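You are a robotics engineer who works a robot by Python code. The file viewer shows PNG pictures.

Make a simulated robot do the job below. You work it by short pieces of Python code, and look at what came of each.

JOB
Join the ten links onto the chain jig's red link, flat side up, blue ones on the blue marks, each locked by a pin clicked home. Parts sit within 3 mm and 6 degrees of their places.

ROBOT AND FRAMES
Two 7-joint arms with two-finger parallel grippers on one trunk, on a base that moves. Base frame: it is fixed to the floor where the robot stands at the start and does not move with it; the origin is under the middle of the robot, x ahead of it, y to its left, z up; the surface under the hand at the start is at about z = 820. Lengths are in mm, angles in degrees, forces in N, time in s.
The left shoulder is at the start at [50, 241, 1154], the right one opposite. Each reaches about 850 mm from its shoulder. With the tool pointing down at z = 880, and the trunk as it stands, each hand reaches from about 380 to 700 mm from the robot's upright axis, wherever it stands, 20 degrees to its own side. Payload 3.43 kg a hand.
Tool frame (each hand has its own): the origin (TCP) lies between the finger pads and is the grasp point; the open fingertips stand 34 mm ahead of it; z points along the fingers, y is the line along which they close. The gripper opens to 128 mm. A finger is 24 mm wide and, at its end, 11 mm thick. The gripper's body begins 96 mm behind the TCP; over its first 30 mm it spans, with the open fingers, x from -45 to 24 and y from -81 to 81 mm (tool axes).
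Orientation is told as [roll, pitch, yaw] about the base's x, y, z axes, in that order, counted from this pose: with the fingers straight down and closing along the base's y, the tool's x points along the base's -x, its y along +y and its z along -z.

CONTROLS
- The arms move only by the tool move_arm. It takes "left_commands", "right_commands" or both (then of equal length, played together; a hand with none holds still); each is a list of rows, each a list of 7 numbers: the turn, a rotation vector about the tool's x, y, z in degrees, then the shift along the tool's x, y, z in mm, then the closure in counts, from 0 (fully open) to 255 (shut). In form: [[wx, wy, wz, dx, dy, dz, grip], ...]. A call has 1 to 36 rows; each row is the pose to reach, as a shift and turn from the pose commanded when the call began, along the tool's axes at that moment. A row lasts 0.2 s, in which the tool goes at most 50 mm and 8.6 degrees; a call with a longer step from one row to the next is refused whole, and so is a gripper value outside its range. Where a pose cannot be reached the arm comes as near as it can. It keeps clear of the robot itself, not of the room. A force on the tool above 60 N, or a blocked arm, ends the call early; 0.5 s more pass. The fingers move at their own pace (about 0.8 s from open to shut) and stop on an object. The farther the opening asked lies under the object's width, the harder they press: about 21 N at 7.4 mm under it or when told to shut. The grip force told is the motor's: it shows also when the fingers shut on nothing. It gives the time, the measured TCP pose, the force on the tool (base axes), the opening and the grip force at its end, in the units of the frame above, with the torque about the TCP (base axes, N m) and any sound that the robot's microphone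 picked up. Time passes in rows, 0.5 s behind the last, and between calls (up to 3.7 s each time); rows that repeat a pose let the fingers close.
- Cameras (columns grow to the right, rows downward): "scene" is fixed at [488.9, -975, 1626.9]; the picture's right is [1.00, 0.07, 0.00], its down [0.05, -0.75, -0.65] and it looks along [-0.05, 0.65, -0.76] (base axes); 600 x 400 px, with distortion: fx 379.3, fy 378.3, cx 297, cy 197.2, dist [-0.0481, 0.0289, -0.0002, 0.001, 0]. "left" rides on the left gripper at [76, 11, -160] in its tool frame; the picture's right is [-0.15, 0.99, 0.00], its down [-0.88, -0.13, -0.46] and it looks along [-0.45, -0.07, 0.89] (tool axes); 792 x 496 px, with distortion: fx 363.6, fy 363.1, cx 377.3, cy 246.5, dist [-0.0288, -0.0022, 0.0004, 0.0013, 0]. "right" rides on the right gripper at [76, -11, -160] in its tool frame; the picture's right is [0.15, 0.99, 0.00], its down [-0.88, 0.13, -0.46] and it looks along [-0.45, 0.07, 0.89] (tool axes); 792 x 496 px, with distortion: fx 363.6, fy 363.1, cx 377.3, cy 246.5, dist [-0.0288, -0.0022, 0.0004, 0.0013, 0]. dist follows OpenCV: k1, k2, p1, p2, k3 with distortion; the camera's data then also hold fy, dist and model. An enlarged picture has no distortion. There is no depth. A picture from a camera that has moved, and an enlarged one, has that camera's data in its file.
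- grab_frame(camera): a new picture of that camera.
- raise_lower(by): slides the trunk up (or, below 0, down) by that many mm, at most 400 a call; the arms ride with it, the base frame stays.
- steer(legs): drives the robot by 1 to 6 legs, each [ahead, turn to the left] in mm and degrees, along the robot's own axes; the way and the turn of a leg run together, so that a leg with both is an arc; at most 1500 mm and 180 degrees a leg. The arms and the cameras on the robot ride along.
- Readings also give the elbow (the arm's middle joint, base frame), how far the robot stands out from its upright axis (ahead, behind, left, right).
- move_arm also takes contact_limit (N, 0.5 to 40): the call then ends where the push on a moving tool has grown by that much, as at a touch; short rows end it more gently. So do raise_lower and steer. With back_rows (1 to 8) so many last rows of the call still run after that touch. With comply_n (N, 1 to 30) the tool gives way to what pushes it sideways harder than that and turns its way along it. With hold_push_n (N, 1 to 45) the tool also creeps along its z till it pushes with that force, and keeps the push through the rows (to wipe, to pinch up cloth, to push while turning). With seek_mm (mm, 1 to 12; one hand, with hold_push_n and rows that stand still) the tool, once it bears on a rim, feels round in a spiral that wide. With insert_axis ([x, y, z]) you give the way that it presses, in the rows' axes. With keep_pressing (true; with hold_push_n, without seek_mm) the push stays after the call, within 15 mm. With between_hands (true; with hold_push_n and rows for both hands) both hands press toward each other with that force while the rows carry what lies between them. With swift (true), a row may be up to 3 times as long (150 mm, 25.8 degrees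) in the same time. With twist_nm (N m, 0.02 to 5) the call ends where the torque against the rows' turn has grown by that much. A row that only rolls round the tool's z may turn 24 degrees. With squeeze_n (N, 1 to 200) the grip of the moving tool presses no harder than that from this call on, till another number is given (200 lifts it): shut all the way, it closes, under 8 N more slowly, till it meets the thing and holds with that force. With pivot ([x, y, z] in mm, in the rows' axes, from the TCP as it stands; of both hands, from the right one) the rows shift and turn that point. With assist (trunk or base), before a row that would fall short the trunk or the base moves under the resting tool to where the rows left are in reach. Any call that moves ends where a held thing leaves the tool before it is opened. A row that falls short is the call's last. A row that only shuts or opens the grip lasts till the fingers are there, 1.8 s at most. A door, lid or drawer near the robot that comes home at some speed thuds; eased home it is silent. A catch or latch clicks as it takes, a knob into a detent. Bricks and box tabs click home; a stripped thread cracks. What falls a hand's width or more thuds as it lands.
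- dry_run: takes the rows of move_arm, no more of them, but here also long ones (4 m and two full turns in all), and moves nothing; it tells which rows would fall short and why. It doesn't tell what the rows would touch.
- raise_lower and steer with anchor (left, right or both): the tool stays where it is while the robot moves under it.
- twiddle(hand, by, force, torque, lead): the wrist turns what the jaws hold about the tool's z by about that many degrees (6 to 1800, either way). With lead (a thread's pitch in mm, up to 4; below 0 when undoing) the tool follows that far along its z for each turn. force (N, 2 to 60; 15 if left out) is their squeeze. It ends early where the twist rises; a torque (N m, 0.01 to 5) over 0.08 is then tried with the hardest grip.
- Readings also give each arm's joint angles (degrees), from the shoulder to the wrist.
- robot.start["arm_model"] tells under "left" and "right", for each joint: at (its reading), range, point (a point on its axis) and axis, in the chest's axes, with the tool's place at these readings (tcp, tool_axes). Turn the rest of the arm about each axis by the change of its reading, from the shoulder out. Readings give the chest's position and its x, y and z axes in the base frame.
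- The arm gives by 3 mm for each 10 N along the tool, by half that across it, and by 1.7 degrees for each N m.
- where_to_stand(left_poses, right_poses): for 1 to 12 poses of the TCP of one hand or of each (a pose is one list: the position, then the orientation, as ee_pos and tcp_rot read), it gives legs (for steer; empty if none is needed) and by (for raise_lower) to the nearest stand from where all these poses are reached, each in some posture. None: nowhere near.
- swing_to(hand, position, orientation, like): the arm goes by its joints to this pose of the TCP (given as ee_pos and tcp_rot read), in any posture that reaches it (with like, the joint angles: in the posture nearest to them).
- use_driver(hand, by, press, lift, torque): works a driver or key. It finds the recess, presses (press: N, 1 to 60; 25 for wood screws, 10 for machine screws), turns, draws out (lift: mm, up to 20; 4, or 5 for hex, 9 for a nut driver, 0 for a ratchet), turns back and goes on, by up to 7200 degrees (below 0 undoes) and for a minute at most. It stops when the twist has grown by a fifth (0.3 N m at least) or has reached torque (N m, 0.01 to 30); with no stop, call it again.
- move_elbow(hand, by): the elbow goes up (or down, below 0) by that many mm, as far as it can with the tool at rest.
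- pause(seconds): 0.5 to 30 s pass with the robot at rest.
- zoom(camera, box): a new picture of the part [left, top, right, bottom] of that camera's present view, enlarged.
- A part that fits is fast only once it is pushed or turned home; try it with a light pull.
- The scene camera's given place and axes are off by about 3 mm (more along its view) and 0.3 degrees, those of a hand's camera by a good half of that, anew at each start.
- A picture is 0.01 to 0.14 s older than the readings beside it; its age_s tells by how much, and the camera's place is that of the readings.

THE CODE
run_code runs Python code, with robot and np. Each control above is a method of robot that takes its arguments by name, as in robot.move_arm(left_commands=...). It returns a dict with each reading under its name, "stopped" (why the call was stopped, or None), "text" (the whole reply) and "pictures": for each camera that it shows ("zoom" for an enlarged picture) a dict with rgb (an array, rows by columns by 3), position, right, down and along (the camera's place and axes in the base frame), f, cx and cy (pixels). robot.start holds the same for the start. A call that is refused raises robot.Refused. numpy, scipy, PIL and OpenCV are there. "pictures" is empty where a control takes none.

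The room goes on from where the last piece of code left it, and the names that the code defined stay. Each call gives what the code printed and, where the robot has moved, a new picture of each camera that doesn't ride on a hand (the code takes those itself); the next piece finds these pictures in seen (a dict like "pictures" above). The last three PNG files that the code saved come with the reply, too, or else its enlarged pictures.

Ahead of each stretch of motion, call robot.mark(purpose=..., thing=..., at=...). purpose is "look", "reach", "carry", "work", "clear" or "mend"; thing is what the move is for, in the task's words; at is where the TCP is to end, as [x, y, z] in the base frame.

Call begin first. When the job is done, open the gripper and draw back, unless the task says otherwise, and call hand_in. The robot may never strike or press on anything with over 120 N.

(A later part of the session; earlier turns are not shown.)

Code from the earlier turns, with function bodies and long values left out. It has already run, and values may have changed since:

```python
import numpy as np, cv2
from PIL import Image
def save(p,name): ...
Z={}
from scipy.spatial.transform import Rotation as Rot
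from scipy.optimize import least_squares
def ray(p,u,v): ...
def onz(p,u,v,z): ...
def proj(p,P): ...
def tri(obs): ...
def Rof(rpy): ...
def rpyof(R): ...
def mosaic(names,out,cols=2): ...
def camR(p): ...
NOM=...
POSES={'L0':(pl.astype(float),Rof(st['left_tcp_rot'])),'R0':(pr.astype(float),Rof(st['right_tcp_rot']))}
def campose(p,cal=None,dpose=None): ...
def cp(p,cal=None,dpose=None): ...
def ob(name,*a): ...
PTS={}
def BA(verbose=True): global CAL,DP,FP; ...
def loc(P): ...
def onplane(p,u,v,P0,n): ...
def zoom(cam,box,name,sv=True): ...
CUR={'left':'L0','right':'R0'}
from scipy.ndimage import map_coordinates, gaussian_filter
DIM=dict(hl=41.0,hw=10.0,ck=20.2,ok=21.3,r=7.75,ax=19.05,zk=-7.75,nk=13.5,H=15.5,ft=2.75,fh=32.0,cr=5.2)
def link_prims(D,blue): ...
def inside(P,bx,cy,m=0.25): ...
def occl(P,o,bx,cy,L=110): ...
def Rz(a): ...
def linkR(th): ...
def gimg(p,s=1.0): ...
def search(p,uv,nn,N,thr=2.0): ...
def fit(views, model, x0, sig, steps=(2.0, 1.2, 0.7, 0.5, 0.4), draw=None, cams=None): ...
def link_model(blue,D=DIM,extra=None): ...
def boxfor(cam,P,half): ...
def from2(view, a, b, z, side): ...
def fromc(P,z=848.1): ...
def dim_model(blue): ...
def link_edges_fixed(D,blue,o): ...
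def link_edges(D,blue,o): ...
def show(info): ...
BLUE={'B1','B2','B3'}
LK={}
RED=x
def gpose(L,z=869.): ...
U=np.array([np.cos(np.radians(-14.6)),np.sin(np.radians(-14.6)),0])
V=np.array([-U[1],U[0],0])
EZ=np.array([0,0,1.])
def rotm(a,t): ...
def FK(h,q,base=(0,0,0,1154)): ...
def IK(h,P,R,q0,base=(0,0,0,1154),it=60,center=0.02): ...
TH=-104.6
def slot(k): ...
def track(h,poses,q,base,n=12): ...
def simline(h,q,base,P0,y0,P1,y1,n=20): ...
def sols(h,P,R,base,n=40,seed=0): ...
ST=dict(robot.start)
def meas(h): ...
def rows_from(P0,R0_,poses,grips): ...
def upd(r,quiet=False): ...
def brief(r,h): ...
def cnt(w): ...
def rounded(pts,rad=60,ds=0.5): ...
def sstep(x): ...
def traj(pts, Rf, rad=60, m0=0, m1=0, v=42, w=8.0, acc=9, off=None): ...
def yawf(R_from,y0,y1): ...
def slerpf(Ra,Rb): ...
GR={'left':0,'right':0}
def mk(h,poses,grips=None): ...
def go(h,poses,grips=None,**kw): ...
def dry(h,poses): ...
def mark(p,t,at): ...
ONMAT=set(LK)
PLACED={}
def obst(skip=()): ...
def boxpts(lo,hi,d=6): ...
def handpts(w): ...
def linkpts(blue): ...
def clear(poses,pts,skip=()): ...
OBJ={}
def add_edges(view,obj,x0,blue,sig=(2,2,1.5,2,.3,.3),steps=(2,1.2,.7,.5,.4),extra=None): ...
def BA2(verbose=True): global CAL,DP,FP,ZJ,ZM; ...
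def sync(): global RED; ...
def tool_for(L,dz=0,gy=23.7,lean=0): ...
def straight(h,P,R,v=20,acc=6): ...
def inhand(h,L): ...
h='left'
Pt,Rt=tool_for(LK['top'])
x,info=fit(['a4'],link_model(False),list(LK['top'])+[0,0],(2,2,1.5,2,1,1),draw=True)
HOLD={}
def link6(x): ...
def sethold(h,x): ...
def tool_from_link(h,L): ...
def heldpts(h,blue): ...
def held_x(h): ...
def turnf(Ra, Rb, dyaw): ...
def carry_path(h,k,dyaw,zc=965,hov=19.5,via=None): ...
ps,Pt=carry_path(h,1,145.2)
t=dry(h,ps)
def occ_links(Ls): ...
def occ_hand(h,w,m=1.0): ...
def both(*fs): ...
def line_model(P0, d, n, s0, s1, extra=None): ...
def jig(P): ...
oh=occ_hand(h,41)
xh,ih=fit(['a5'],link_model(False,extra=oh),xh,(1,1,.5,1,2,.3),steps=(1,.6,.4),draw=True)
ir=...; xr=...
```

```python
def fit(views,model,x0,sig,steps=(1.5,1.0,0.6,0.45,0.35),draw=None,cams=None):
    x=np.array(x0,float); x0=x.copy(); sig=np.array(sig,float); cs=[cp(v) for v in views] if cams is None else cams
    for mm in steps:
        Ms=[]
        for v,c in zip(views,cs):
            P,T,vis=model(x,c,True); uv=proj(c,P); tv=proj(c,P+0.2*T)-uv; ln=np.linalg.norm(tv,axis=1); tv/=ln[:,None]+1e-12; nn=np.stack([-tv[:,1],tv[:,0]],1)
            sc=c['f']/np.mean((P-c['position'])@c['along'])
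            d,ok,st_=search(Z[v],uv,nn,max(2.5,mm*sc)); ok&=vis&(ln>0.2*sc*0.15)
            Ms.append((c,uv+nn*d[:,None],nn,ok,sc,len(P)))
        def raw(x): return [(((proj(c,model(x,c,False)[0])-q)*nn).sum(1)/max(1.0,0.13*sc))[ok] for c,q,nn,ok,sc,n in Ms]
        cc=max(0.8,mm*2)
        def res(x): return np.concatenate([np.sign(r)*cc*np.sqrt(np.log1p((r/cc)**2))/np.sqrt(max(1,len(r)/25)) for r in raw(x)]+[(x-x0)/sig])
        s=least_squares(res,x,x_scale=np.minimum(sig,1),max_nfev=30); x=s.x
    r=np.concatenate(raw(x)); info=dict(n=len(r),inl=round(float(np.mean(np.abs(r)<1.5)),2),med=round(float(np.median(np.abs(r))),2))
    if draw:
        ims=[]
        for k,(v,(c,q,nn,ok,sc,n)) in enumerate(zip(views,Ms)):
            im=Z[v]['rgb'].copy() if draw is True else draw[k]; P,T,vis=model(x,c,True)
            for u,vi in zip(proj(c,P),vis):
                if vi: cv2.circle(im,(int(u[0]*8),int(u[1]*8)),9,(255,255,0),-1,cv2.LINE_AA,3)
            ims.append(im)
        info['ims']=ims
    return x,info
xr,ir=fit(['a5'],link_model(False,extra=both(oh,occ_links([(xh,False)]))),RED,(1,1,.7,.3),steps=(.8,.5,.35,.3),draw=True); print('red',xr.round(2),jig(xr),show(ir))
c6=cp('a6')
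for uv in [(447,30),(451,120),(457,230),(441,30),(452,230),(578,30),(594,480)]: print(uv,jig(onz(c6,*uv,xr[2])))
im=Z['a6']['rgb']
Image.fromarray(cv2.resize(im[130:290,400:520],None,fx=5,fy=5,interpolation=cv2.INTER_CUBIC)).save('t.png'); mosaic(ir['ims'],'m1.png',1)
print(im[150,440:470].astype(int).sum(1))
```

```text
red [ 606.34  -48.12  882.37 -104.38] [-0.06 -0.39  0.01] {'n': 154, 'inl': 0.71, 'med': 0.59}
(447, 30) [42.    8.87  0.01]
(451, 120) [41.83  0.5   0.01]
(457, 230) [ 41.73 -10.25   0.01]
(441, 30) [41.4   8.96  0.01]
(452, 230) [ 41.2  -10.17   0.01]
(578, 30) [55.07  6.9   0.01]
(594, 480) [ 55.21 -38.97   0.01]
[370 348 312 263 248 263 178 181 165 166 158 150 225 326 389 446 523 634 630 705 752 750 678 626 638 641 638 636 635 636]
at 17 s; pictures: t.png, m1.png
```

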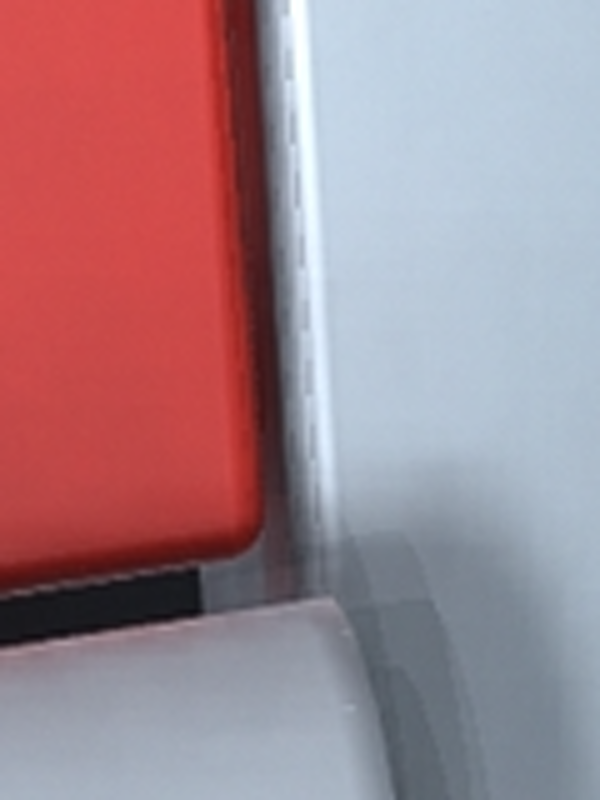

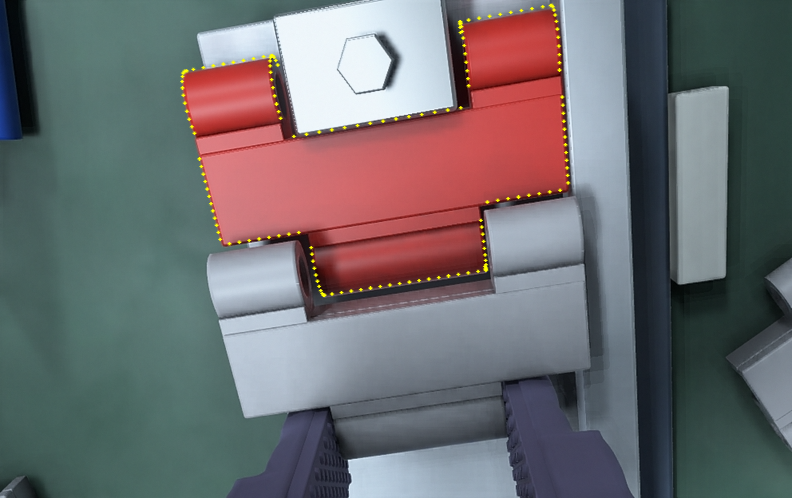

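```python
norear=lambda P,c: (P-RED[:3])@V>8
xr,ir=fit(['a5'],link_model(False,extra=both(oh,occ_links([(xh,False)]),norear)),RED,(1,1,.7,.3),steps=(.8,.5,.35,.3),draw=True); print('red',xr.round(2),jig(xr),show(ir))
xs,is_=fit(['s14'],link_model(False,extra=norear),RED,(1,1,.02,.3),steps=(.8,.5,.35,.3),draw=True); print('red scene',xs.round(2),jig(xs),show(is_))
mosaic(ir['ims']+is_['ims'],'m1.png')
c15=cp('s15'); print('fence end',jig(onz(c15,342,206,882.4)),jig(onz(c15,388,217,882.4)),jig(onz(c15,341,239,867)),'start',jig(onz(cp('s14'),488,135,882.4)),jig(onz(cp('s14'),543,147,882.4)))
for m in ['m1','m2']: print(m,jig(np.mean([PTS['%s_%d'%(m,k)] for k in range(4)],0)))
print('m3',jig(np.mean([onz(cp('s2'),*uv,867) for uv in [(144,206),(153,183),(231,203),(223,227)]],0)))
```

```text
red [ 606.19  -48.2   881.91 -104.41] [-0.19 -0.51 -0.45] {'n': 76, 'inl': 0.88, 'med': 0.21}
red scene [ 606.56  -47.71  882.37 -104.31] [ 0.05  0.06 -0.  ] {'n': 82, 'inl': 0.94, 'med': 0.34}
fence end [  42.07 -416.09    0.03] [  55.   -415.49    0.03] [  43.1  -416.42  -15.37] start [42.2  34.02  0.03] [55.01 33.9   0.03]
m1 [   0.56 -114.9   -15.37]
m2 [   0.56 -229.24  -15.39]
m3 [   0.25 -343.05  -15.37]
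at 17 s; pictures: m1.png
```

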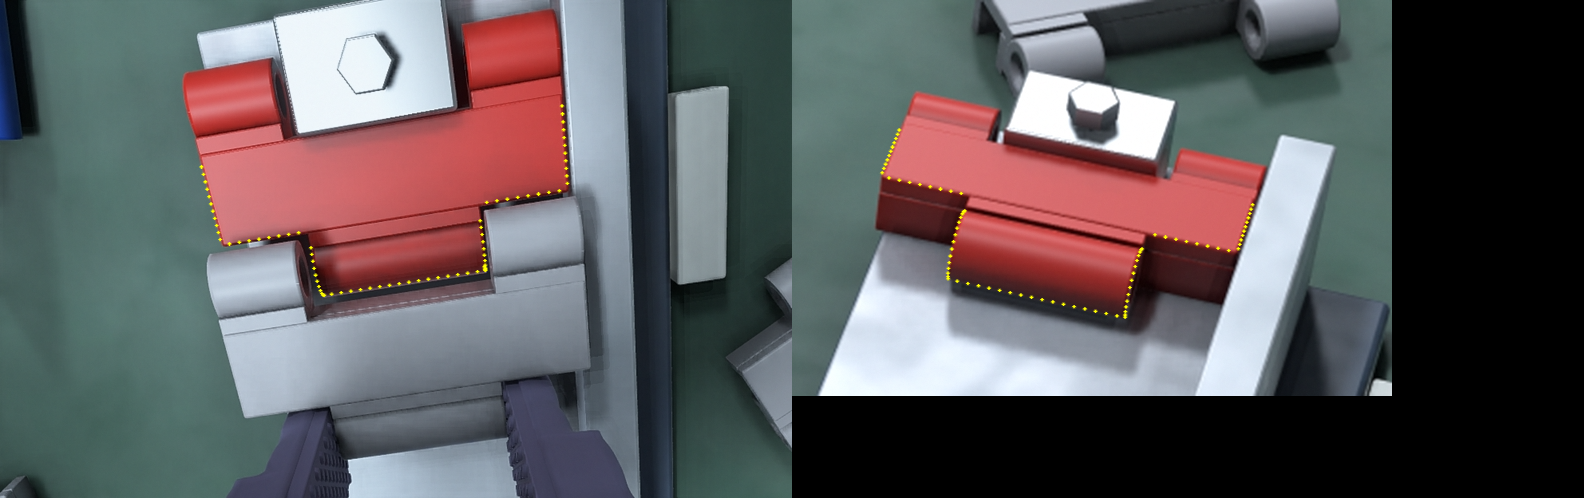

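```python
def lower_path(h,xh,xt,press=0.6):
    sethold(h,xh); L=np.array([xt[0],xt[1],xt[2]-press,TH]); Pt,Rt=tool_from_link(h,L); P0,Ra=meas(h)
    dz=P0[2]-Pt[2]; f=slerpf(Ra,Rt); out=[]
    for a,b in [(0.8,0.03),(1,0.15),(1,0.37),(1,0.62),(1,0.83),(1,0.95),(1,1)]:
        P=P0+(Pt-P0)*a; P[2]=P0[2]-dz*b; out.append((P,f(a)))
    return out
xt=xr[:3]-V*38.1-U*0.1
ps=lower_path(h,xh,xt); print(np.round(mk(h,ps)[-1],2))
mark('carry','grey link 1',ps[-1][0]); go(h,ps,contact_limit=7); print(ps[-1][0])
zoom(h,boxfor(h,slot(0.6)[:3],48),'a8')
xh,ih=fit(['a8'],link_model(False,extra=occ_hand(h,41)),held_x(h),(1,1,.5,1,2,.3),steps=(.8,.5,.35),draw=True); print('held',xh.round(2),jig(xh),show(ih))
xr,ir=fit(['a8'],link_model(False,extra=both(occ_hand(h,41),occ_links([(xh,False)]),norear)),RED,(1,1,.7,.3),steps=(.8,.5,.35,.3),draw=ih['ims']); print('red',xr.round(2),jig(xr),show(ir))
mosaic(ir['ims'],'m1.png',1)
```

```text
[ -0.23  -0.07   0.11  -0.79  -0.04  19.08 255.  ]
left t 19.1 pos [590.9, -108.2, 903.7] rot [0.0, 0.1, -104.8] F [-0.2, 0.2, 2.7] M [0.09, 0.11, -0.05] w 40.7 g 21.0 q [101.6, 3.3, -109.6, 73.8, -73.1, 75.7, 150.9] stopped None ["left joints allow a turn about the tool's z of: [320.0, -20.0]", 'stops so far: 1']
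[ 590.70112104 -108.11363081  903.52548952]
held [596.76 -85.21 881.29 255.39  -0.65   0.2 ] [  0.01 -38.7   -1.07] {'n': 139, 'inl': 0.94, 'med': 0.55}
red [ 606.71  -48.33  882.98 -104.61] [ 0.35 -0.5   0.62] {'n': 75, 'inl': 0.95, 'med': 0.51}
at 19 s; pictures: scene, a8.png, m1.png
```

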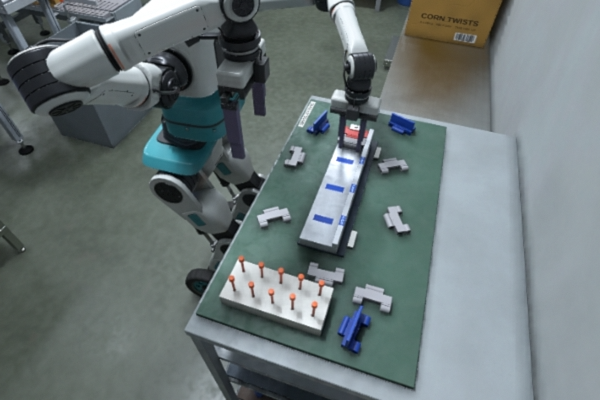

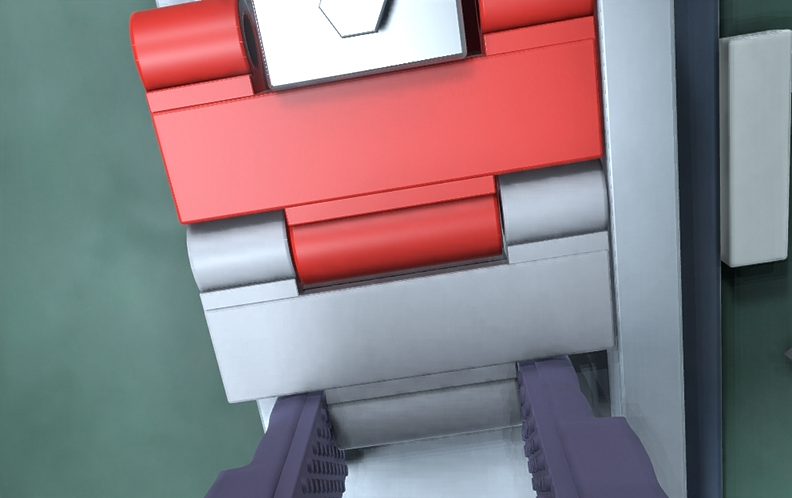

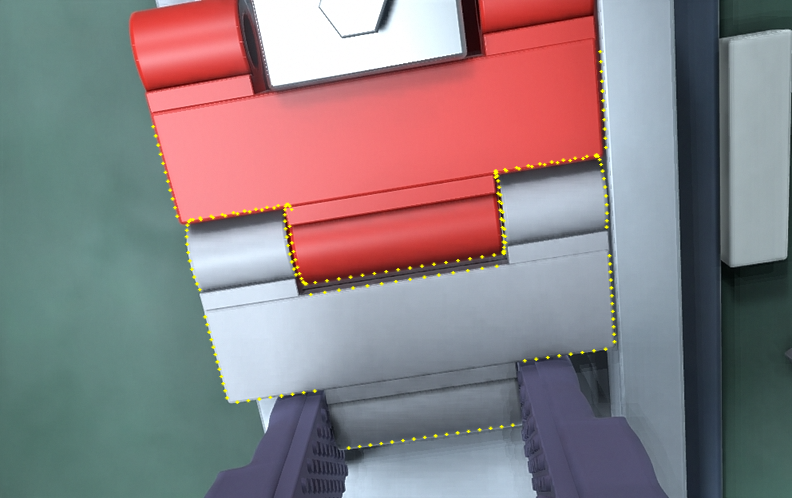

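```python
def next_path(h,n,dyaw,lean=0,zc=955,dz=33,via=None,gy=23.7):
    P0,Ra=meas(h); Pt,Rt=tool_for(LK[n],dz,gy=gy,lean=lean)
    a=P0.copy(); a[2]=zc; b=Pt.copy(); b[2]=zc
    if via is None: return traj([P0,a,b,Pt],turnf(Ra,Rt,dyaw),rad=[(32,60),(70,45)],m0=22,m1=10)
    return traj([P0,a,via,b,Pt],turnf(Ra,Rt,dyaw),rad=[(32,60),90,(70,45)],m0=22,m1=10)
PLACED['top']=slot(1)
for lean in [0,6,9]:
    ps=next_path(h,'C',-149.1,lean); print(lean,len(ps),clear(ps,handpts(52))); print(dry(h,ps))
```

```text
0 24 2top 8top 22fence 29fence 33fence 35fence 37fence 37fence 38fence 38fence 38fence 38fence 38fence 39fence 38fence 37fence 36fence 35fence 33fence 31fence 30fence 29fence 26C 20C
left hand would fall short: row 21, 22, 23, 24 (row 21: the arm would meet the robot's body; short by 8.0 mm and 6.0 degrees; no clear posture reaches the last pose from here; it does with the base 100.0 mm ahead and 0.0 to the left; it does with the tool turned by [-7.0, -13.0, 0.0] degrees about the base axes; with assist the robot looks for a place from which the rows are in reach)
6 24 2top 8top 22fence 29fence 33fence 35fence 36fence 37fence 37fence 38fence 38fence 38fence 37fence 38fence 38fence 37fence 36fence 35fence 33fence 31fence 29fence 29fence 27C 21C
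every row is in reach
9 24 2top 8top 22fence 29fence 33fence 35fence 36fence 37fence 37fence 38fence 38fence 37fence 37fence 38fence 38fence 37fence 36fence 34fence 33fence 31fence 29fence 29fence 27C 22C
every row is in reach
at 19 s; pictures: scene
```

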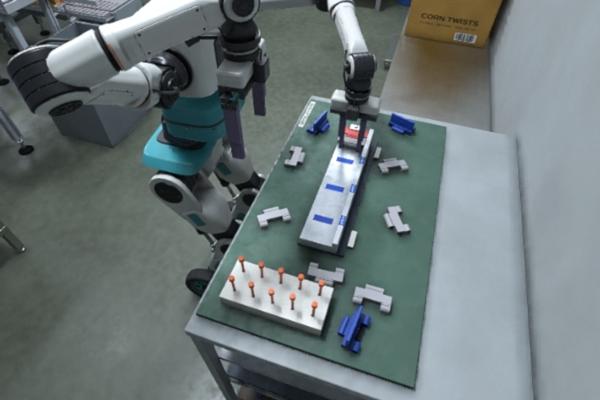

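```python
def seq_dry(h,n,k,lean,dy1,dy2):
    ps=next_path(h,n,dy1,lean); g=tool_for(LK[n],0,lean=lean); up=tool_for(LK[n],90,lean=lean); e=tool_for(slot(k),60,lean=lean); f=turnf(up[1],e[1],dy2)
    S=ps[2::3]+[ps[-1],g,up]+[(up[0]+(e[0]-up[0])*s,f(s)) for s in (.25,.5,.75,1)]+[tool_for(slot(k),0,lean=lean)]
    return len(S),dry(h,S)
print(seq_dry(h,'C',2,9,-149.1,149.1))
def release_and_go(h,n,dyaw,lean,thing,prev,w=52,**kw):
    ps=next_path(h,n,dyaw,lean,**kw); print(len(ps),clear(ps,handpts(w))); t=dry(h,ps)
    if 'short' in t: print(t); return False
    mark('clear',prev,meas(h)[0]+[0,0,40]); go(h,[meas(h)],[cnt(w)])
    ps=next_path(h,n,dyaw,lean,**kw)
    mark('reach',thing,tool_for(LK[n],lean=lean)[0]); go(h,ps); return True
def look_link(h,n,name):
    zoom(h,boxfor(h,LK[n][:3]+[0,0,8*(n in BLUE)],48),name,False)
    x,info=fit([name],link_model(n in BLUE,extra=occ_hand(h,52)),LK[n],(1.5,1.5,.7,1),draw=True); print(n,x.round(2),'was',LK[n].round(2),show(info)); return x,info['ims']
def look_scene(k,blue,name,x0=None):
    zoom('scene',boxfor('scene',slot(k-0.3)[:3],55),name,False)
    ex=[(L,n in BLUE) for n,L in list(PLACED.items())+[('red',RED)] if abs(jig(L)[1]+38.1*k)>10 and abs(jig(L)[1]+38.1*k)<90]
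    x,info=fit([name],link_model(blue,extra=occ_links(ex)),slot(k) if x0 is None else x0,(1,1,.02,.5),steps=(.9,.6,.4),draw=True); print('scene link',k,jig(x)+[0,38.1*k,0],x[3].round(2),show(info)); return x,info['ims']
```

```text
(16, 'every row is in reach')
at 19 s; pictures: scene
```

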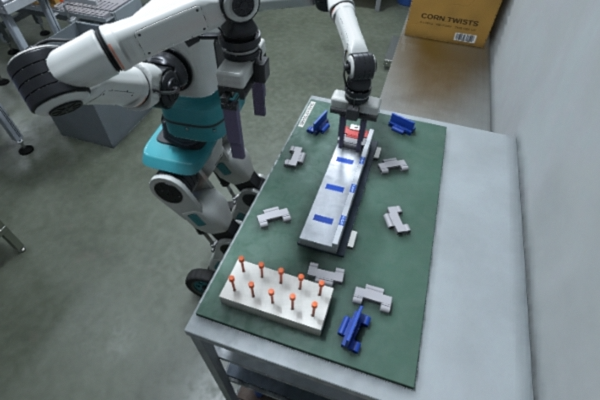

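```python
if release_and_go(h,'C',-149.1,9,'second grey link','grey link 1'):
    xC,i1=look_link(h,'C','a9'); x1,i2=look_scene(1,False,'a10'); mosaic(i1+i2,'m1.png')
```

```text
24 2top 8top 22fence 29fence 33fence 35fence 36fence 37fence 37fence 38fence 38fence 37fence 37fence 38fence 38fence 37fence 36fence 34fence 33fence 31fence 29fence 29fence 27C 22C
left t 19.9 pos [591.5, -107.8, 903.8] rot [-0.1, 0.2, -104.8] F [-0.3, -1.0, -0.2] M [0.03, 0.03, 0.02] w 51.7 g 0.0 q [101.5, 3.2, -109.7, 73.7, -73.2, 75.7, 150.9] stopped None ["left joints allow a turn about the tool's z of: [320.0, -20.0]", 'stops so far: 1']
left t 25.2 pos [712.3, -116.0, 903.8] rot [0.0, 9.0, 106.1] F [0.6, 0.9, -0.2] M [0.02, 0.02, -0.03] w 51.7 g 0.1 q [90.9, -1.4, -97.2, 40.9, -80.4, 77.6, -23.0] stopped None ["left joints allow a turn about the tool's z of: [150.0, -200.0]", 'stops so far: 1']
C [ 720.93 -142.83  847.79  106.37] was [ 720.81 -141.78  848.21  106.34] {'n': 158, 'inl': 0.96, 'med': 0.19}
scene link 1 [0.28 0.4  0.  ] -104.45 {'n': 146, 'inl': 0.95, 'med': 0.4}
at 25 s; pictures: scene, m1.png
```

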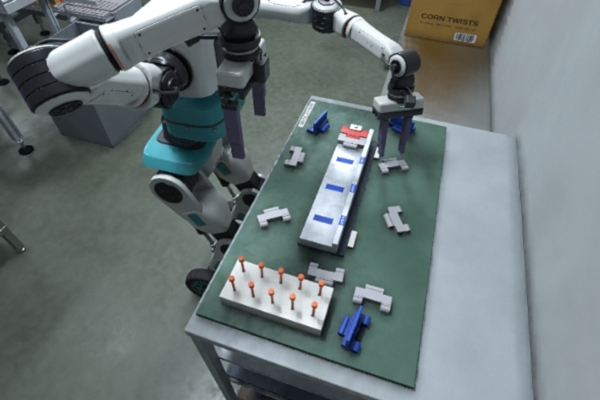

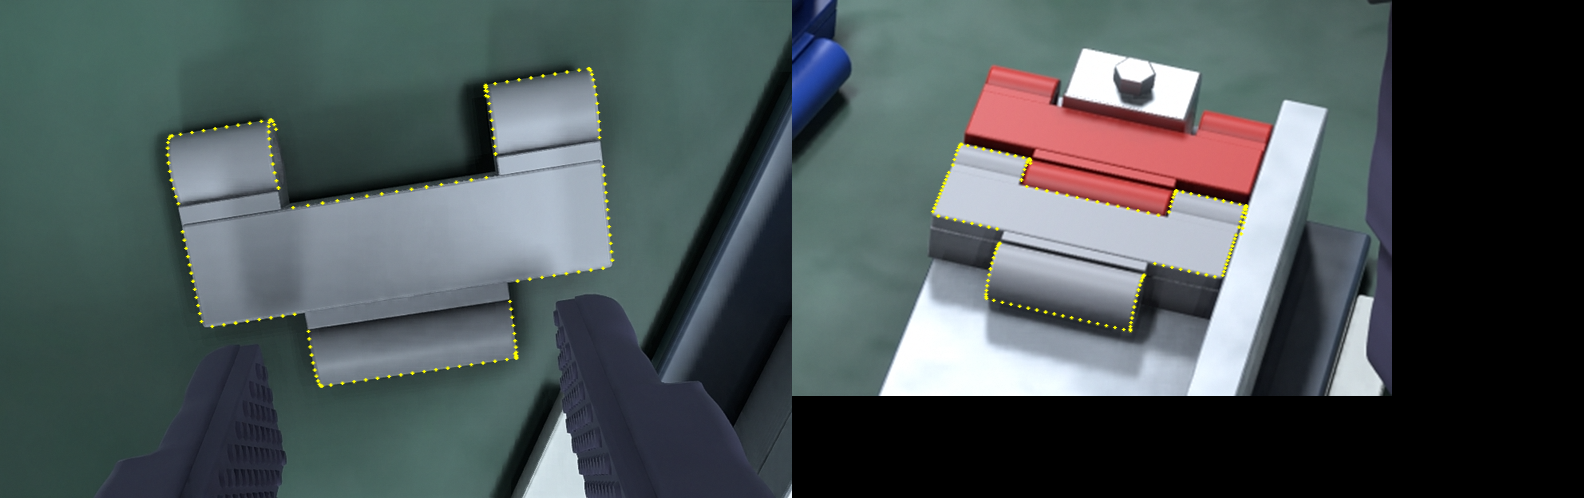

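```python
for a,b in [((382,232),(675,93)),((403,237),(728,86)),((388,288),(726,277)),((366,284),(680,284))]:
    P,e=tri([(cp('s1'),*a),(cp('a5'),*b)]); print(jig(P),P,e)
for uv in [(514,99),(557,110),(522,243),(477,232)]: print(jig(onz(cp('s15'),*uv,846)))
_ob=obst
def obst(skip=()):
    c0=np.array([RED[0],RED[1],0]); Rj=Rz(-14.6)
    return _ob(skip)+[('stop1',c0,Rj,np.array([76,-46,832.]),np.array([91,-3,848.])),('stop2',c0,Rj,np.array([76,-380,832.]),np.array([91,-335,848.]))]
Pt,Rt=tool_for(xC,lean=9); ps=straight(h,Pt,Rt); print(clear(ps,handpts(52),skip=('C','mat')))
```

```text
[ 76.15   3.98 -38.97] [681.2 -63.1 843.4] [0.34, 0.34]
[ 89.72   3.48 -38.87] [694.2 -67.  843.5] [0.3, 0.3]
[ 89.79 -46.   -38.97] [ 681.8 -114.9  843.4] [0.05, 0.05]
[ 76.53 -46.25 -39.47] [ 668.9 -111.8  842.9] [0.38, 0.38]
[  76.68 -337.93  -36.37]
[  89.67 -337.71  -36.37]
[  90.51 -386.91  -36.37]
[  77.4  -387.44  -36.37]
17stop1 10stop1 2stop1 1stop1 0stop1
at 25 s; pictures: none, as the robot has not moved
```

```python
zoom(h,boxfor(h,[683,-113,845],25),'a11')
print(proj(cp('a11'),[[681.8,-114.9,843.4],[668.9,-111.8,843.4]]))
zoom(h,boxfor(h,[683,-113,845],50),'a12')
```

```text
[[408.60687641 228.90904547]
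 [528.1330145  275.42391213]]
at 25 s; pictures: a11.png, a12.png
```

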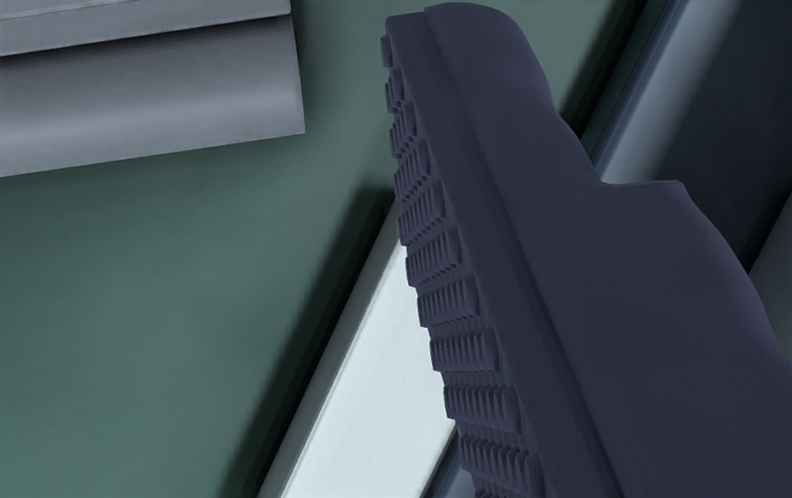

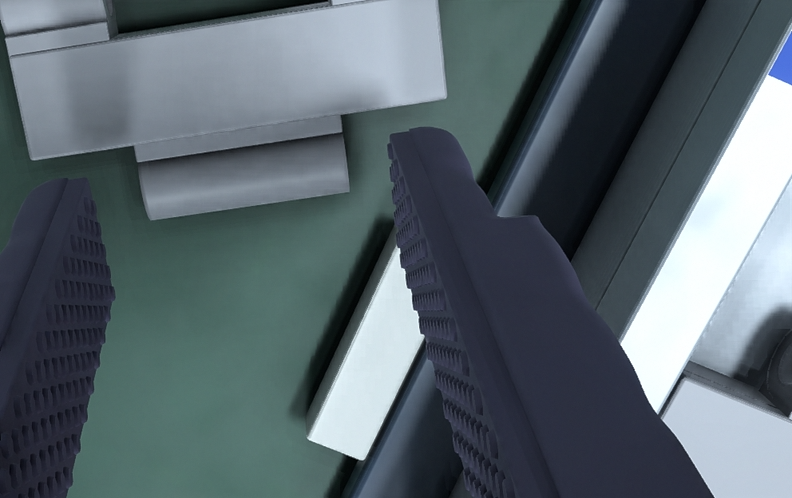

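```python
def inl(P,L): return (linkR(L[3]).T@(P-L[:3])).round(1)
Pf=onz(cp('a12'),307,437,843.0); print(jig(Pf),inl(Pf-V*49.7,xC),inl(onz(cp('a11'),397,193,832.4),xC),inl(np.array([681.8,-114.9,843.4]),xC))
```

```text
[ 90.12   1.75 -39.37] [-30.4  36.   -4.8] [-29.7  36.6 -15.4] [-29.7  37.8  -4.4]
at 25 s; pictures: none, as the robot has not moved
```

```python
ps=[tool_for(xC,dz,gy=gy,lean=9) for dz,gy in [(30,23.8),(24,23.8),(18,23.7),(13,23.5),(9.5,23.2),(7,22.5),(4,22.3),(1.5,22.3),(0.3,22.3)]]
mark('reach','second grey link',ps[-1][0])
r=go(h,ps,contact_limit=5); print(ps[-1][0])
if r['stopped'] is None and abs(r[h+'_wrist_force'][2])<3:
    go(h,[meas(h)],[255])
zoom(h,boxfor(h,xC[:3],42),'a13',False)
x,info=fit(['a13'],link_model(False,extra=occ_hand(h,41)),xC,(1.5,1.5,.5,1),draw=True); print(x.round(2),show(info)); mosaic(info['ims'],'m1.png',1)
```

```text
left t 27.3 pos [712.5, -115.7, 871.2] rot [0.0, 9.2, 106.5] F [-0.4, -0.1, 0.4] M [0.03, 0.01, 0.0] w 51.7 g 0.0 q [87.7, -2.0, -98.3, 39.8, -81.6, 74.7, -23.0] stopped None ["left joints allow a turn about the tool's z of: [140.0, -200.0]", 'stops so far: 1']
[ 713.15029735 -116.33251154  870.55210334]
left t 28.3 pos [712.6, -115.5, 871.1] rot [-0.1, 9.2, 106.6] F [0.5, 0.5, 0.1] M [0.01, 0.01, -0.02] w 40.9 g 20.9 q [87.8, -1.8, -98.3, 40.1, -81.7, 74.5, -22.8] stopped None ["left joints allow a turn about the tool's z of: [140.0, -200.0]", 'stops so far: 1']
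[ 720.89 -142.92  848.26  106.62] {'n': 137, 'inl': 0.95, 'med': 0.4}
at 28 s; pictures: scene, m1.png
```

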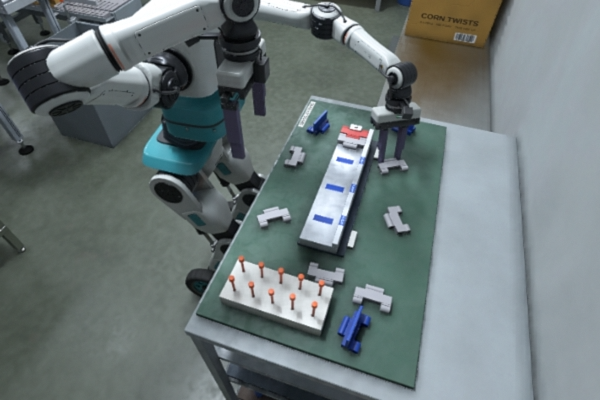

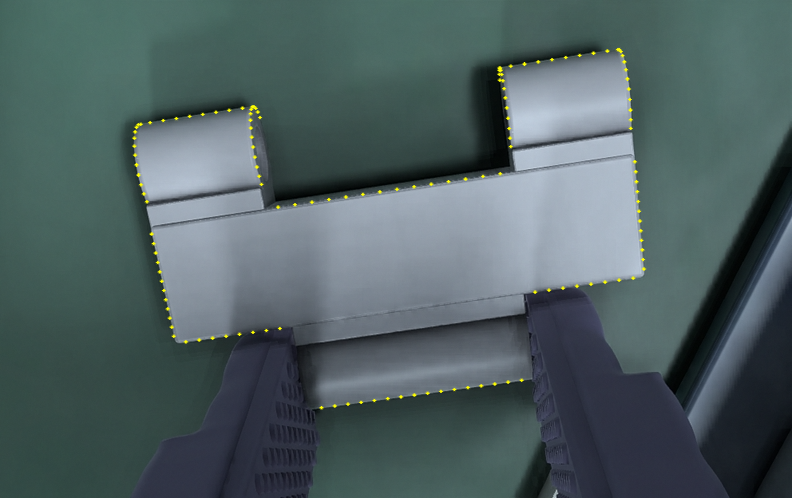

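```python
ORDER=['red','top']
def hover_measure(h,k,blue,name):
    zoom(h,boxfor(h,slot(k-0.45)[:3]+[0,0,8],52),name,False); oh=occ_hand(h,41)
    xh,ih=fit([name],link_model(blue,extra=oh),held_x(h),(1,1,.4,1,2,.3),steps=(1,.6,.4,.3),draw=True)
    pv=ORDER[k-1]; Lp=slot(k-1); Lp[:3]-=V*0.4
    xr,ir=fit([name],link_model(pv in BLUE,extra=both(oh,occ_links([(xh,blue)]),lambda P,c:(P-Lp[:3])@V>9)),Lp,(1,1,.4,.3),steps=(1.0,.7,.45,.35,.3),draw=ih['ims'])
    o=np.array([0,38.1*k,0]); print('held',jig(xh)+o,xh[3:].round(2),show(ih),'inhand',inhand(h,xh)[0].round(2)); print('prev',jig(xr)+o-[0,38.1,0],xr[3].round(2),show(ir))
    return xh,xr,ir['ims']
def carry(h,n,k,dyaw,thing,**kw):
    ONMAT.discard(n); ps,Pt=carry_path(h,k,dyaw,**kw); print(len(ps),clear(ps,heldpts(h,n in BLUE))); t=dry(h,ps)
    if 'short' in t: print(t); return False
    mark('carry',thing,Pt-[0,0,19.5]); go(h,ps); return True
PLACED['top']=x1; sethold(h,x)
if carry(h,'C',2,148.8,'grey link 2',zc=960,hov=20):
    xh,xr,ims=hover_measure(h,2,False,'a14'); mosaic(ims,'m1.png',1)
```

```text
25 1stop1 7stop1 25stop1 35fence 37fence 39fence 41fence 43fence 45fence 46fence 45fence 42fence 41fence 39fence 39fence 39fence 39fence 38fence 36clamp 36fence 34fence 30fence 21fence 9fence 4fence
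left t 33.7 pos [583.5, -150.4, 924.3] rot [-0.4, 9.5, -104.9] F [0.1, 0.0, -0.4] M [0.0, 0.0, 0.02] w 40.9 g 20.8 q [101.5, -11.4, -108.2, 57.6, -73.5, 87.8, 150.3] stopped None ["left joints allow a turn about the tool's z of: [320.0, -20.0]", 'stops so far: 1']
held [ 3.43 -0.16 19.25] [255.21  -0.16  -0.25] {'n': 136, 'inl': 0.93, 'med': 0.5} inhand [24.63 -0.15 27.13]
prev [ 0.44 -0.75  0.13] -104.71 {'n': 41, 'inl': 0.98, 'med': 0.25}
at 34 s; pictures: scene, m1.png
```

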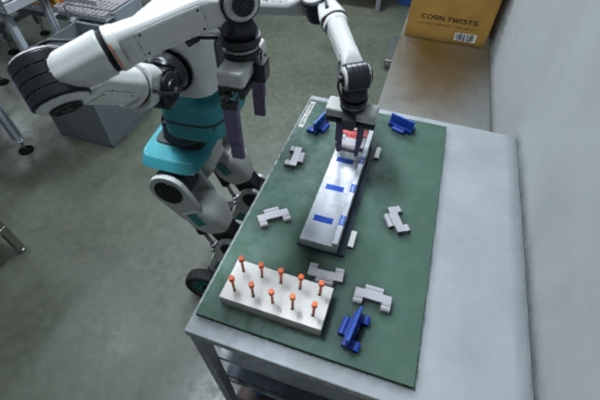

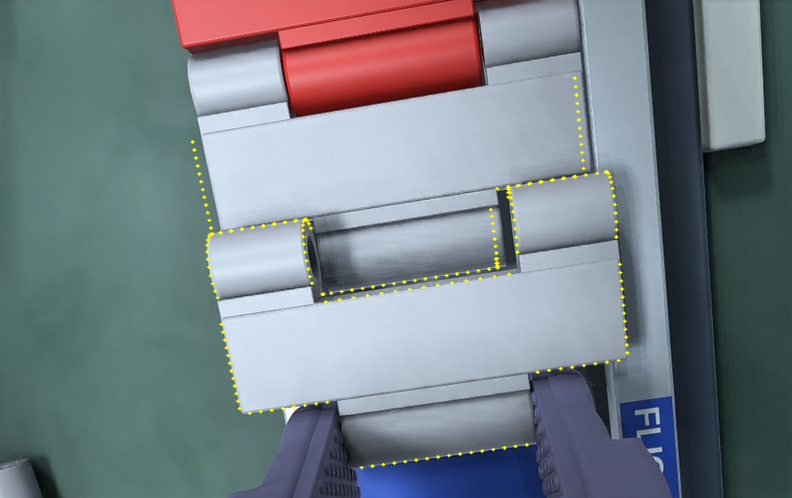

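```python
print(ST['chest position'],ST['chest axes'],ST['robot x, y, heading'])
print('given cam',Z['a14']['position'],'mine',cp('a14')['position'].round(1),Z['a14']['age_s'])
def coarse(view,model,x0,dirs,rng=3.5,step=0.35):
    # grid search of a 2-D shift that best lines the model up with image edges
    c=cp(view); P,T,vis=model(np.array(x0,float),c,True); P=P[vis];T=T[vis]; g=gimg(Z[view]); best=(-1,None)
    uv=proj(c,P); tv=proj(c,P+0.2*T)-uv; tv/=np.linalg.norm(tv,axis=1)[:,None]+1e-9; nn=np.stack([-tv[:,1],tv[:,0]],1)
    gs=np.arange(-rng,rng+.01,step)
    for a in gs:
        for b in gs:
            d=a*dirs[0]+b*dirs[1]; q=proj(c,P+d); A=q+nn*1.2; B=q-nn*1.2
            G=np.sqrt(sum((map_coordinates(g[k],[A[:,1],A[:,0]],order=1,mode='nearest')-map_coordinates(g[k],[B[:,1],B[:,0]],order=1,mode='nearest'))**2 for k in range(3)))
            s=np.mean(np.sqrt(np.minimum(G,40)))*(1-0.004*(a*a+b*b))
            if s>best[0]: best=(s,d)
    x=np.array(x0,float); x[:3]+=best[1]; return x
def hover_measure(h,k,blue,name):
    zoom(h,boxfor(h,slot(k-0.55)[:3]+[0,0,8],54),name,False); oh=occ_hand(h,41)
    xh,ih=fit([name],link_model(blue,extra=oh),held_x(h),(1,1,.4,1,2,.3),steps=(1,.6,.4,.3),draw=True)
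    pv=ORDER[k-1]; Lp=slot(k-1); ex=[(xh,blue)]+([(slot(k-2),ORDER[k-2] in BLUE)] if k>1 else [])
    m=link_model(pv in BLUE,extra=both(oh,occ_links(ex),lambda P,c:(P-Lp[:3])@V>24)); L1=coarse(name,m,Lp,(U,V))
    xr,ir=fit([name],m,L1,(1,1,.4,.3),steps=(.6,.45,.35,.3),draw=ih['ims'])
    o=np.array([0,38.1*k,0]); print('held',jig(xh)+o,xh[3:].round(2),show(ih),'inhand',inhand(h,xh)[0].round(2)); print('prev',jig(xr)+o-[0,38.1,0],xr[3].round(2),show(ir))
    return xh,xr,ir['ims']
xh,xr,ims=hover_measure(h,2,False,'a15'); print('given cam',Z['a15']['position'])
zoom('scene',boxfor('scene',slot(1.5)[:3]+[0,0,8],55),'a16',False)
xs,is_=fit(['a16'],link_model(False,extra=occ_hand(h,41)),xh,(2,2,.02,.3,.3,.3),draw=True); print('held by scene',jig(xs)+[0,76.2,0],show(is_))
mosaic(ims+is_['ims'],'m1.png',2)
```

```text
[111.3, -9.1, 1152.7] [[0.9865, -0.164, -0.0001], [0.164, 0.9865, 0.0], [0.0001, 0.0, 1.0]] [107.5, -11.1, -9.4]
given cam [ 607.3 -106.  1095.6] mine [ 608.  -106.  1095.1] 0.045
held [ 3.41 -0.16 19.24] [255.23  -0.07  -0.24] {'n': 137, 'inl': 0.91, 'med': 0.46} inhand [24.63 -0.16 27.14]
prev [ 2.26 -0.7  -0.23] -104.67 {'n': 121, 'inl': 0.94, 'med': 0.55}
given cam [ 607.3 -106.  1095.6]
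held by scene [ 3.07  1.3  19.24] {'n': 48, 'inl': 0.9, 'med': 0.34}
at 34 s; pictures: m1.png
```

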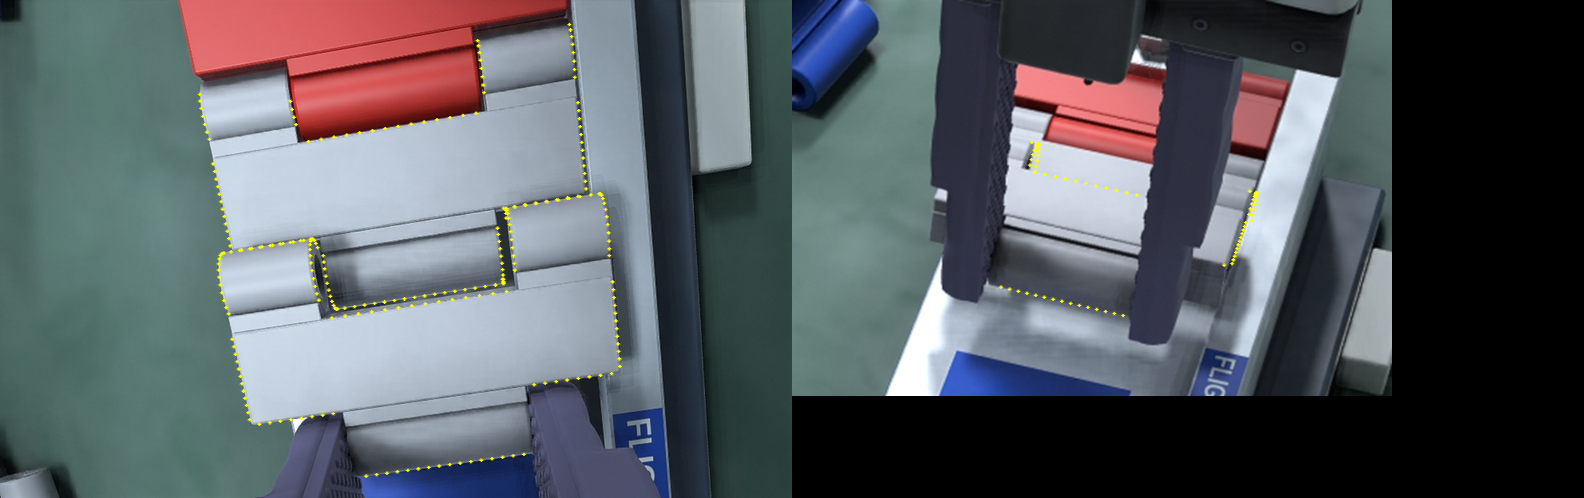

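```python
r=robot.grab_frame(camera='left'); print(r.keys(), r['text'])
def basepose(): 
    c=ST['chest position']; return (c[0],c[1],ST['robot x, y, heading'][2],c[2])
p,R,_,_=FK(h,ST[h+'_joint angles'],basepose()); print('FK',p.round(1),rpyof(R).round(2),'read',ST[h+'_ee_pos'],ST[h+'_tcp_rot'])
def tool_from_cam(p):
    t,Rc=NOM[p['cam']]; R=camR(p)@Rc.T; return np.array(p['position'])-R@t,R
for n in ['a1','a4','a5','a8','a9','a13','a15']:
    P,R=tool_from_cam(Z[n]); P2,R2=POSES[Z[n]['pose']]; print(n,(P-P2).round(2),np.degrees(Rot.from_matrix(R@R2.T).as_rotvec()).round(2))
for n in ['a5','a8','a15']:
    xf,inf=fit([n],line_model(RED[:3]+U*55,V,U,-60,10),[0 if n!='a15' else 1.8,0],[2,.5],steps=(1,.6,.4)); print(n,'fence outer edge',xf.round(2),show(inf))
```

```text
dict_keys(['stopped', 'text', 'taken', 'pictures']) taken
FK [ 582.8 -149.   925. ] [  -0.52    9.48 -104.84] read [583.5, -150.4, 924.3] [-0.4, 9.5, -104.9]
a1 [ 0.06  0.28 -0.7 ] [ 0.08  0.01 -0.25]
a4 [ 1.27  0.1  -0.67] [ 0.03  0.04 -0.15]
a5 [ 1.89 -0.21 -0.87] [-0.02 -0.18 -0.03]
a8 [ 1.24 -0.06 -0.09] [ 0.   -0.11 -0.06]
a9 [-0.58  1.16 -1.36] [-0.16  0.03 -0.14]
a13 [-0.64  0.17 -1.19] [ 0.09  0.08 -0.12]
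a15 [-0.59  1.07  0.93] [ 0.15  0.05 -0.07]
a5 fence outer edge [0.07 0.09] {'n': 60, 'inl': 1.0, 'med': 0.05}
a8 fence outer edge [-0.16  0.03] {'n': 60, 'inl': 1.0, 'med': 0.06}
a15 fence outer edge [ 2.14 -0.04] {'n': 40, 'inl': 1.0, 'med': 0.05}
at 34 s; pictures: none, as the robot has not moved
```

```python
def seat(h,k,xh,xr,blue,thing,name,du=-0.12,dv=0):
    xt=xr[:3]-V*(38.1-dv)+U*du; xt[2]=0.5*xr[2]+0.5*882.3
    ps=lower_path(h,xh,xt); print(np.round(mk(h,ps)[-1],2))
    mark('carry',thing,ps[-1][0]); r=go(h,ps,contact_limit=7); print(ps[-1][0].round(1))
    return check_seat(h,k,blue,name)
def check_seat(h,k,blue,name):
    zoom(h,boxfor(h,slot(k-0.5)[:3],50),name,False); oh=occ_hand(h,41); Lp=slot(k-1); pv=ORDER[k-1]
    xh,ih=fit([name],link_model(blue,extra=both(oh,lambda P,c:(P-slot(k)[:3])@V>24)),held_x(h),(1,1,.4,1,2,.3),steps=(.8,.5,.35,.3),draw=True)
    m=link_model(pv in BLUE,extra=both(oh,occ_links([(xh,blue)]+([(slot(k-2),ORDER[k-2] in BLUE)] if k>1 else [])),lambda P,c:(P-Lp[:3])@V>24)); L1=xh[:4].copy(); L1[:3]+=V*38.1; L1[2]=882.3; L1[3]=TH
    xr,ir=fit([name],m,coarse(name,m,L1,(U,V),1.05),(1,1,.4,.3),steps=(.5,.35,.3),draw=ih['ims'])
    print('seated: link-prev',(jig(xh)-jig(xr)+[0,38.1,0]).round(2),xh[3:].round(2),xr[3].round(2),jig(xh)+[0,38.1*k,0],show(ih),show(ir))
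    return ir['ims']
ims=seat(h,2,xh,xr,False,'grey link 2','a17'); mosaic(ims,'m1.png',1)
```

```text
[ -0.21  -0.07  -0.2   -3.81  -1.14  19.6  255.  ]
left t 35.5 pos [579.3, -149.3, 904.4] rot [0.0, 9.2, -104.9] F [-0.9, 1.4, 1.8] M [0.07, 0.1, 0.0] w 40.9 g 21.1 q [99.9, -11.0, -109.3, 59.4, -74.7, 85.4, 151.8] stopped None ["left joints allow a turn about the tool's z of: [320.0, -20.0]", 'stops so far: 1']
[ 582.1 -150.6  904.4]
seated: link-prev [-1.11  0.37 -0.74] [255.21   0.88   0.21] -104.91 [-0.9  -0.29 -1.16] {'n': 98, 'inl': 0.98, 'med': 0.26} {'n': 120, 'inl': 0.93, 'med': 0.35}
at 35 s; pictures: scene, m1.png
```

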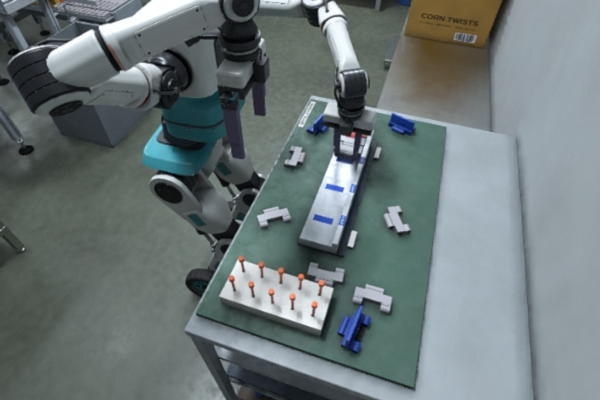

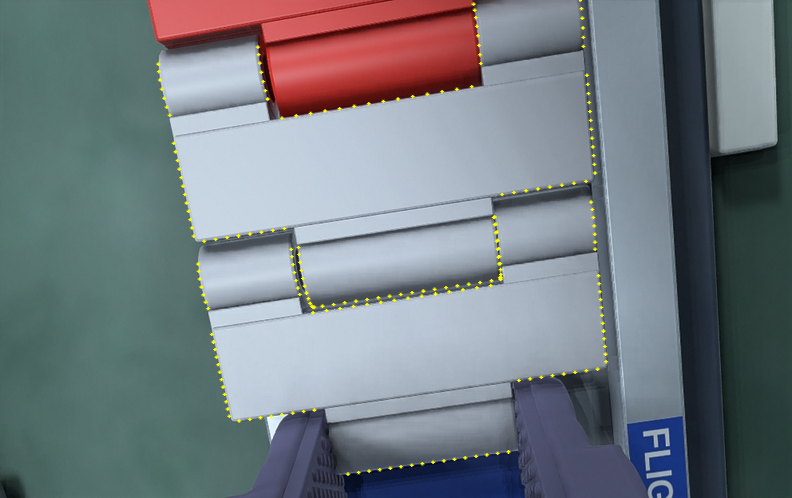

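```python
def apply(C,row): return C[0]+C[1]@np.array(row[3:6]),C[1]@Rot.from_rotvec(np.radians(row[:3])).as_matrix()
def rowto(M,T): return rows_from(*M,[T],[0])[0]
M=lambda i:POSES['L%d'%i]
R10=Rz(TH-x[3])@M(9)[1]; L=slot(2); L[2]+=20; T10=(L[:3]-R10@(M(9)[1].T@(x[:3]-M(9)[0])),R10)
rows=[rowto(M(1),(np.array([625.834,100.163,902.30]),Rof([0,0,109.97]))),rowto(M(2),(np.array([625.968,101.172,869.21]),Rof([0,0,110.15]))),
 rowto(M(3),(np.array([590.980,-107.679,923.789]),Rz(TH-110.26)@M(3)[1])),[-0.23,-0.07,0.11,-0.79,-0.04,19.08],[0]*6,rowto(M(6),tool_for(LK['C'],33,lean=9)),
 rowto(M(7),tool_for(xC,0.3,gy=22.3,lean=9)),[0]*6,rowto(M(9),T10),[-0.21,-0.07,-0.2,-3.81,-1.14,19.6]]
C=M(1); Rj=Rz(-14.6)
for i,rw in enumerate(rows):
    C=apply(C,rw); m=M(i+2); print(i+2,'meas-cmd (u,v,z)',(Rj.T@(m[0]-C[0])).round(2),np.degrees(Rj.T@Rot.from_matrix(m[1]@C[1].T).as_rotvec()).round(2))
Cleft=C
xf,inf=fit(['a17'],line_model(RED[:3]+U*55,V,U,-70,-20),[0.5,0],[2,.5],steps=(1.5,1,.6,.4)); print('fence',xf.round(2),show(inf))
zoom('scene',boxfor('scene',slot(0.8)[:3],45),'a18')
```

```text
2 meas-cmd (u,v,z) [ 0.32  0.64 -0.1 ] [-0.03 -0.14  0.13]
3 meas-cmd (u,v,z) [-0.16  0.51  0.19] [-0.05 -0.28  0.08]
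4 meas-cmd (u,v,z) [-0.08  0.88 -0.72] [-0.15  0.12  0.14]
5 meas-cmd (u,v,z) [ 0.09  0.8  -0.54] [ 0.02 -0.15  0.15]
6 meas-cmd (u,v,z) [ 0.57  1.33 -0.44] [ 0.12 -0.05  0.15]
7 meas-cmd (u,v,z) [ 0.69 -0.44 -0.15] [ 0.12 -0.05 -0.09]
8 meas-cmd (u,v,z) [-0.07  0.08  0.49] [-0.05 -0.15  0.05]
9 meas-cmd (u,v,z) [-0.02  0.3   0.39] [ 0.   -0.24  0.16]
10 meas-cmd (u,v,z) [ 3.46 -0.33 -1.  ] [ 0.3   0.06 -0.07]
11 meas-cmd (u,v,z) [ 0.37  0.3  -0.95] [ 0.07 -0.1  -0.3 ]
fence [ 0.92 -0.09] {'n': 59, 'inl': 1.0, 'med': 0.04}
at 35 s; pictures: a18.png
```

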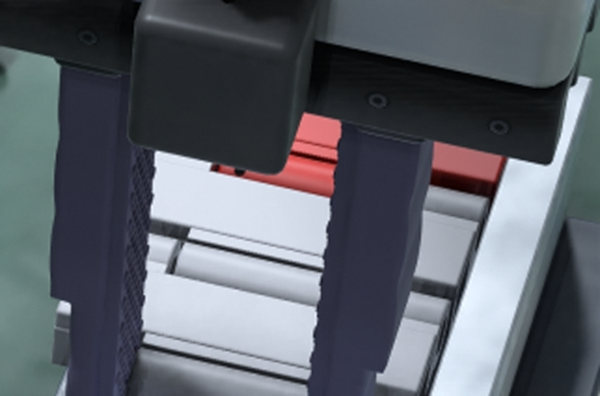

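```python
CMD={'left':Cleft,'right':meas('right')}
def mk(h,poses,grips=None):
    if grips is None: grips=GR[h]
    if not hasattr(grips,'__len__'): grips=[grips]*len(poses)
    return rows_from(*CMD[h],poses,grips)
HIST=[]
def go(h,poses,grips=None,**kw):
    rows=mk(h,poses,grips); r=robot.move_arm(**{h+'_commands':rows},**kw); GR[h]=rows[-1][6]; upd(r,True); brief(r,h)
    if r['stopped'] is None and not any(k in kw for k in ('hold_push_n','comply_n','seek_mm')): CMD[h]=poses[-1]
    else: CMD[h]=meas(h)
    m=meas(h); e=(Rj.T@(m[0]-poses[-1][0])).round(2); HIST.append((h,CUR[h],CMD[h],e)); print('   meas-target uvz',e,np.degrees(Rj.T@Rot.from_matrix(m[1]@poses[-1][1].T).as_rotvec()).round(2))
    return r
def shifted(h,d,dyaw=0,about=None):
    P,R=CMD[h]; c=P if about is None else about
    return c+Rz(dyaw)@(P-c)+d,Rz(dyaw)@R
c=held_x(h)[:3]
ps=[shifted(h,(U*2.0-V*0.3+EZ*0.3)*s,0.25*s,c) for s in (.4,.8,1,1)]
mark('carry','grey link 2',ps[-1][0]); go(h,ps,contact_limit=6)
ims=check_seat(h,2,False,'a19'); mosaic(ims,'m1.png',1)
def fence(view,k,x0=0):
    xf,inf=fit([view],line_model(RED[:3]+U*55,V,U,-38.1*k,-38.1*k+50),[x0,0],[2,.3],steps=(2,1.2,.6,.4)); return xf,inf
print(fence('a19',2))
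```

```text
left t 36.4 pos [580.8, -149.0, 905.8] rot [-0.1, 9.2, -104.4] F [-0.9, 0.4, 0.4] M [-0.04, 0.03, 0.0] w 40.9 g 20.9 q [99.8, -11.2, -109.3, 58.5, -74.6, 85.5, 151.7] stopped None ["left joints allow a turn about the tool's z of: [320.0, -20.0]", 'stops so far: 1']
   meas-target uvz [-0.38  1.27  0.15] [ 0.07  0.   -0.03]
seated: link-prev [0.88 0.1  0.4 ] [255.68   0.7    0.02] -104.51 [0.36 0.39 0.37] {'n': 97, 'inl': 0.98, 'med': 0.38} {'n': 118, 'inl': 0.96, 'med': 0.43}
(array([ 0.37456287, -0.0846271 ]), {'n': 60, 'inl': 1.0, 'med': 0.04})
at 36 s; pictures: scene, m1.png
```

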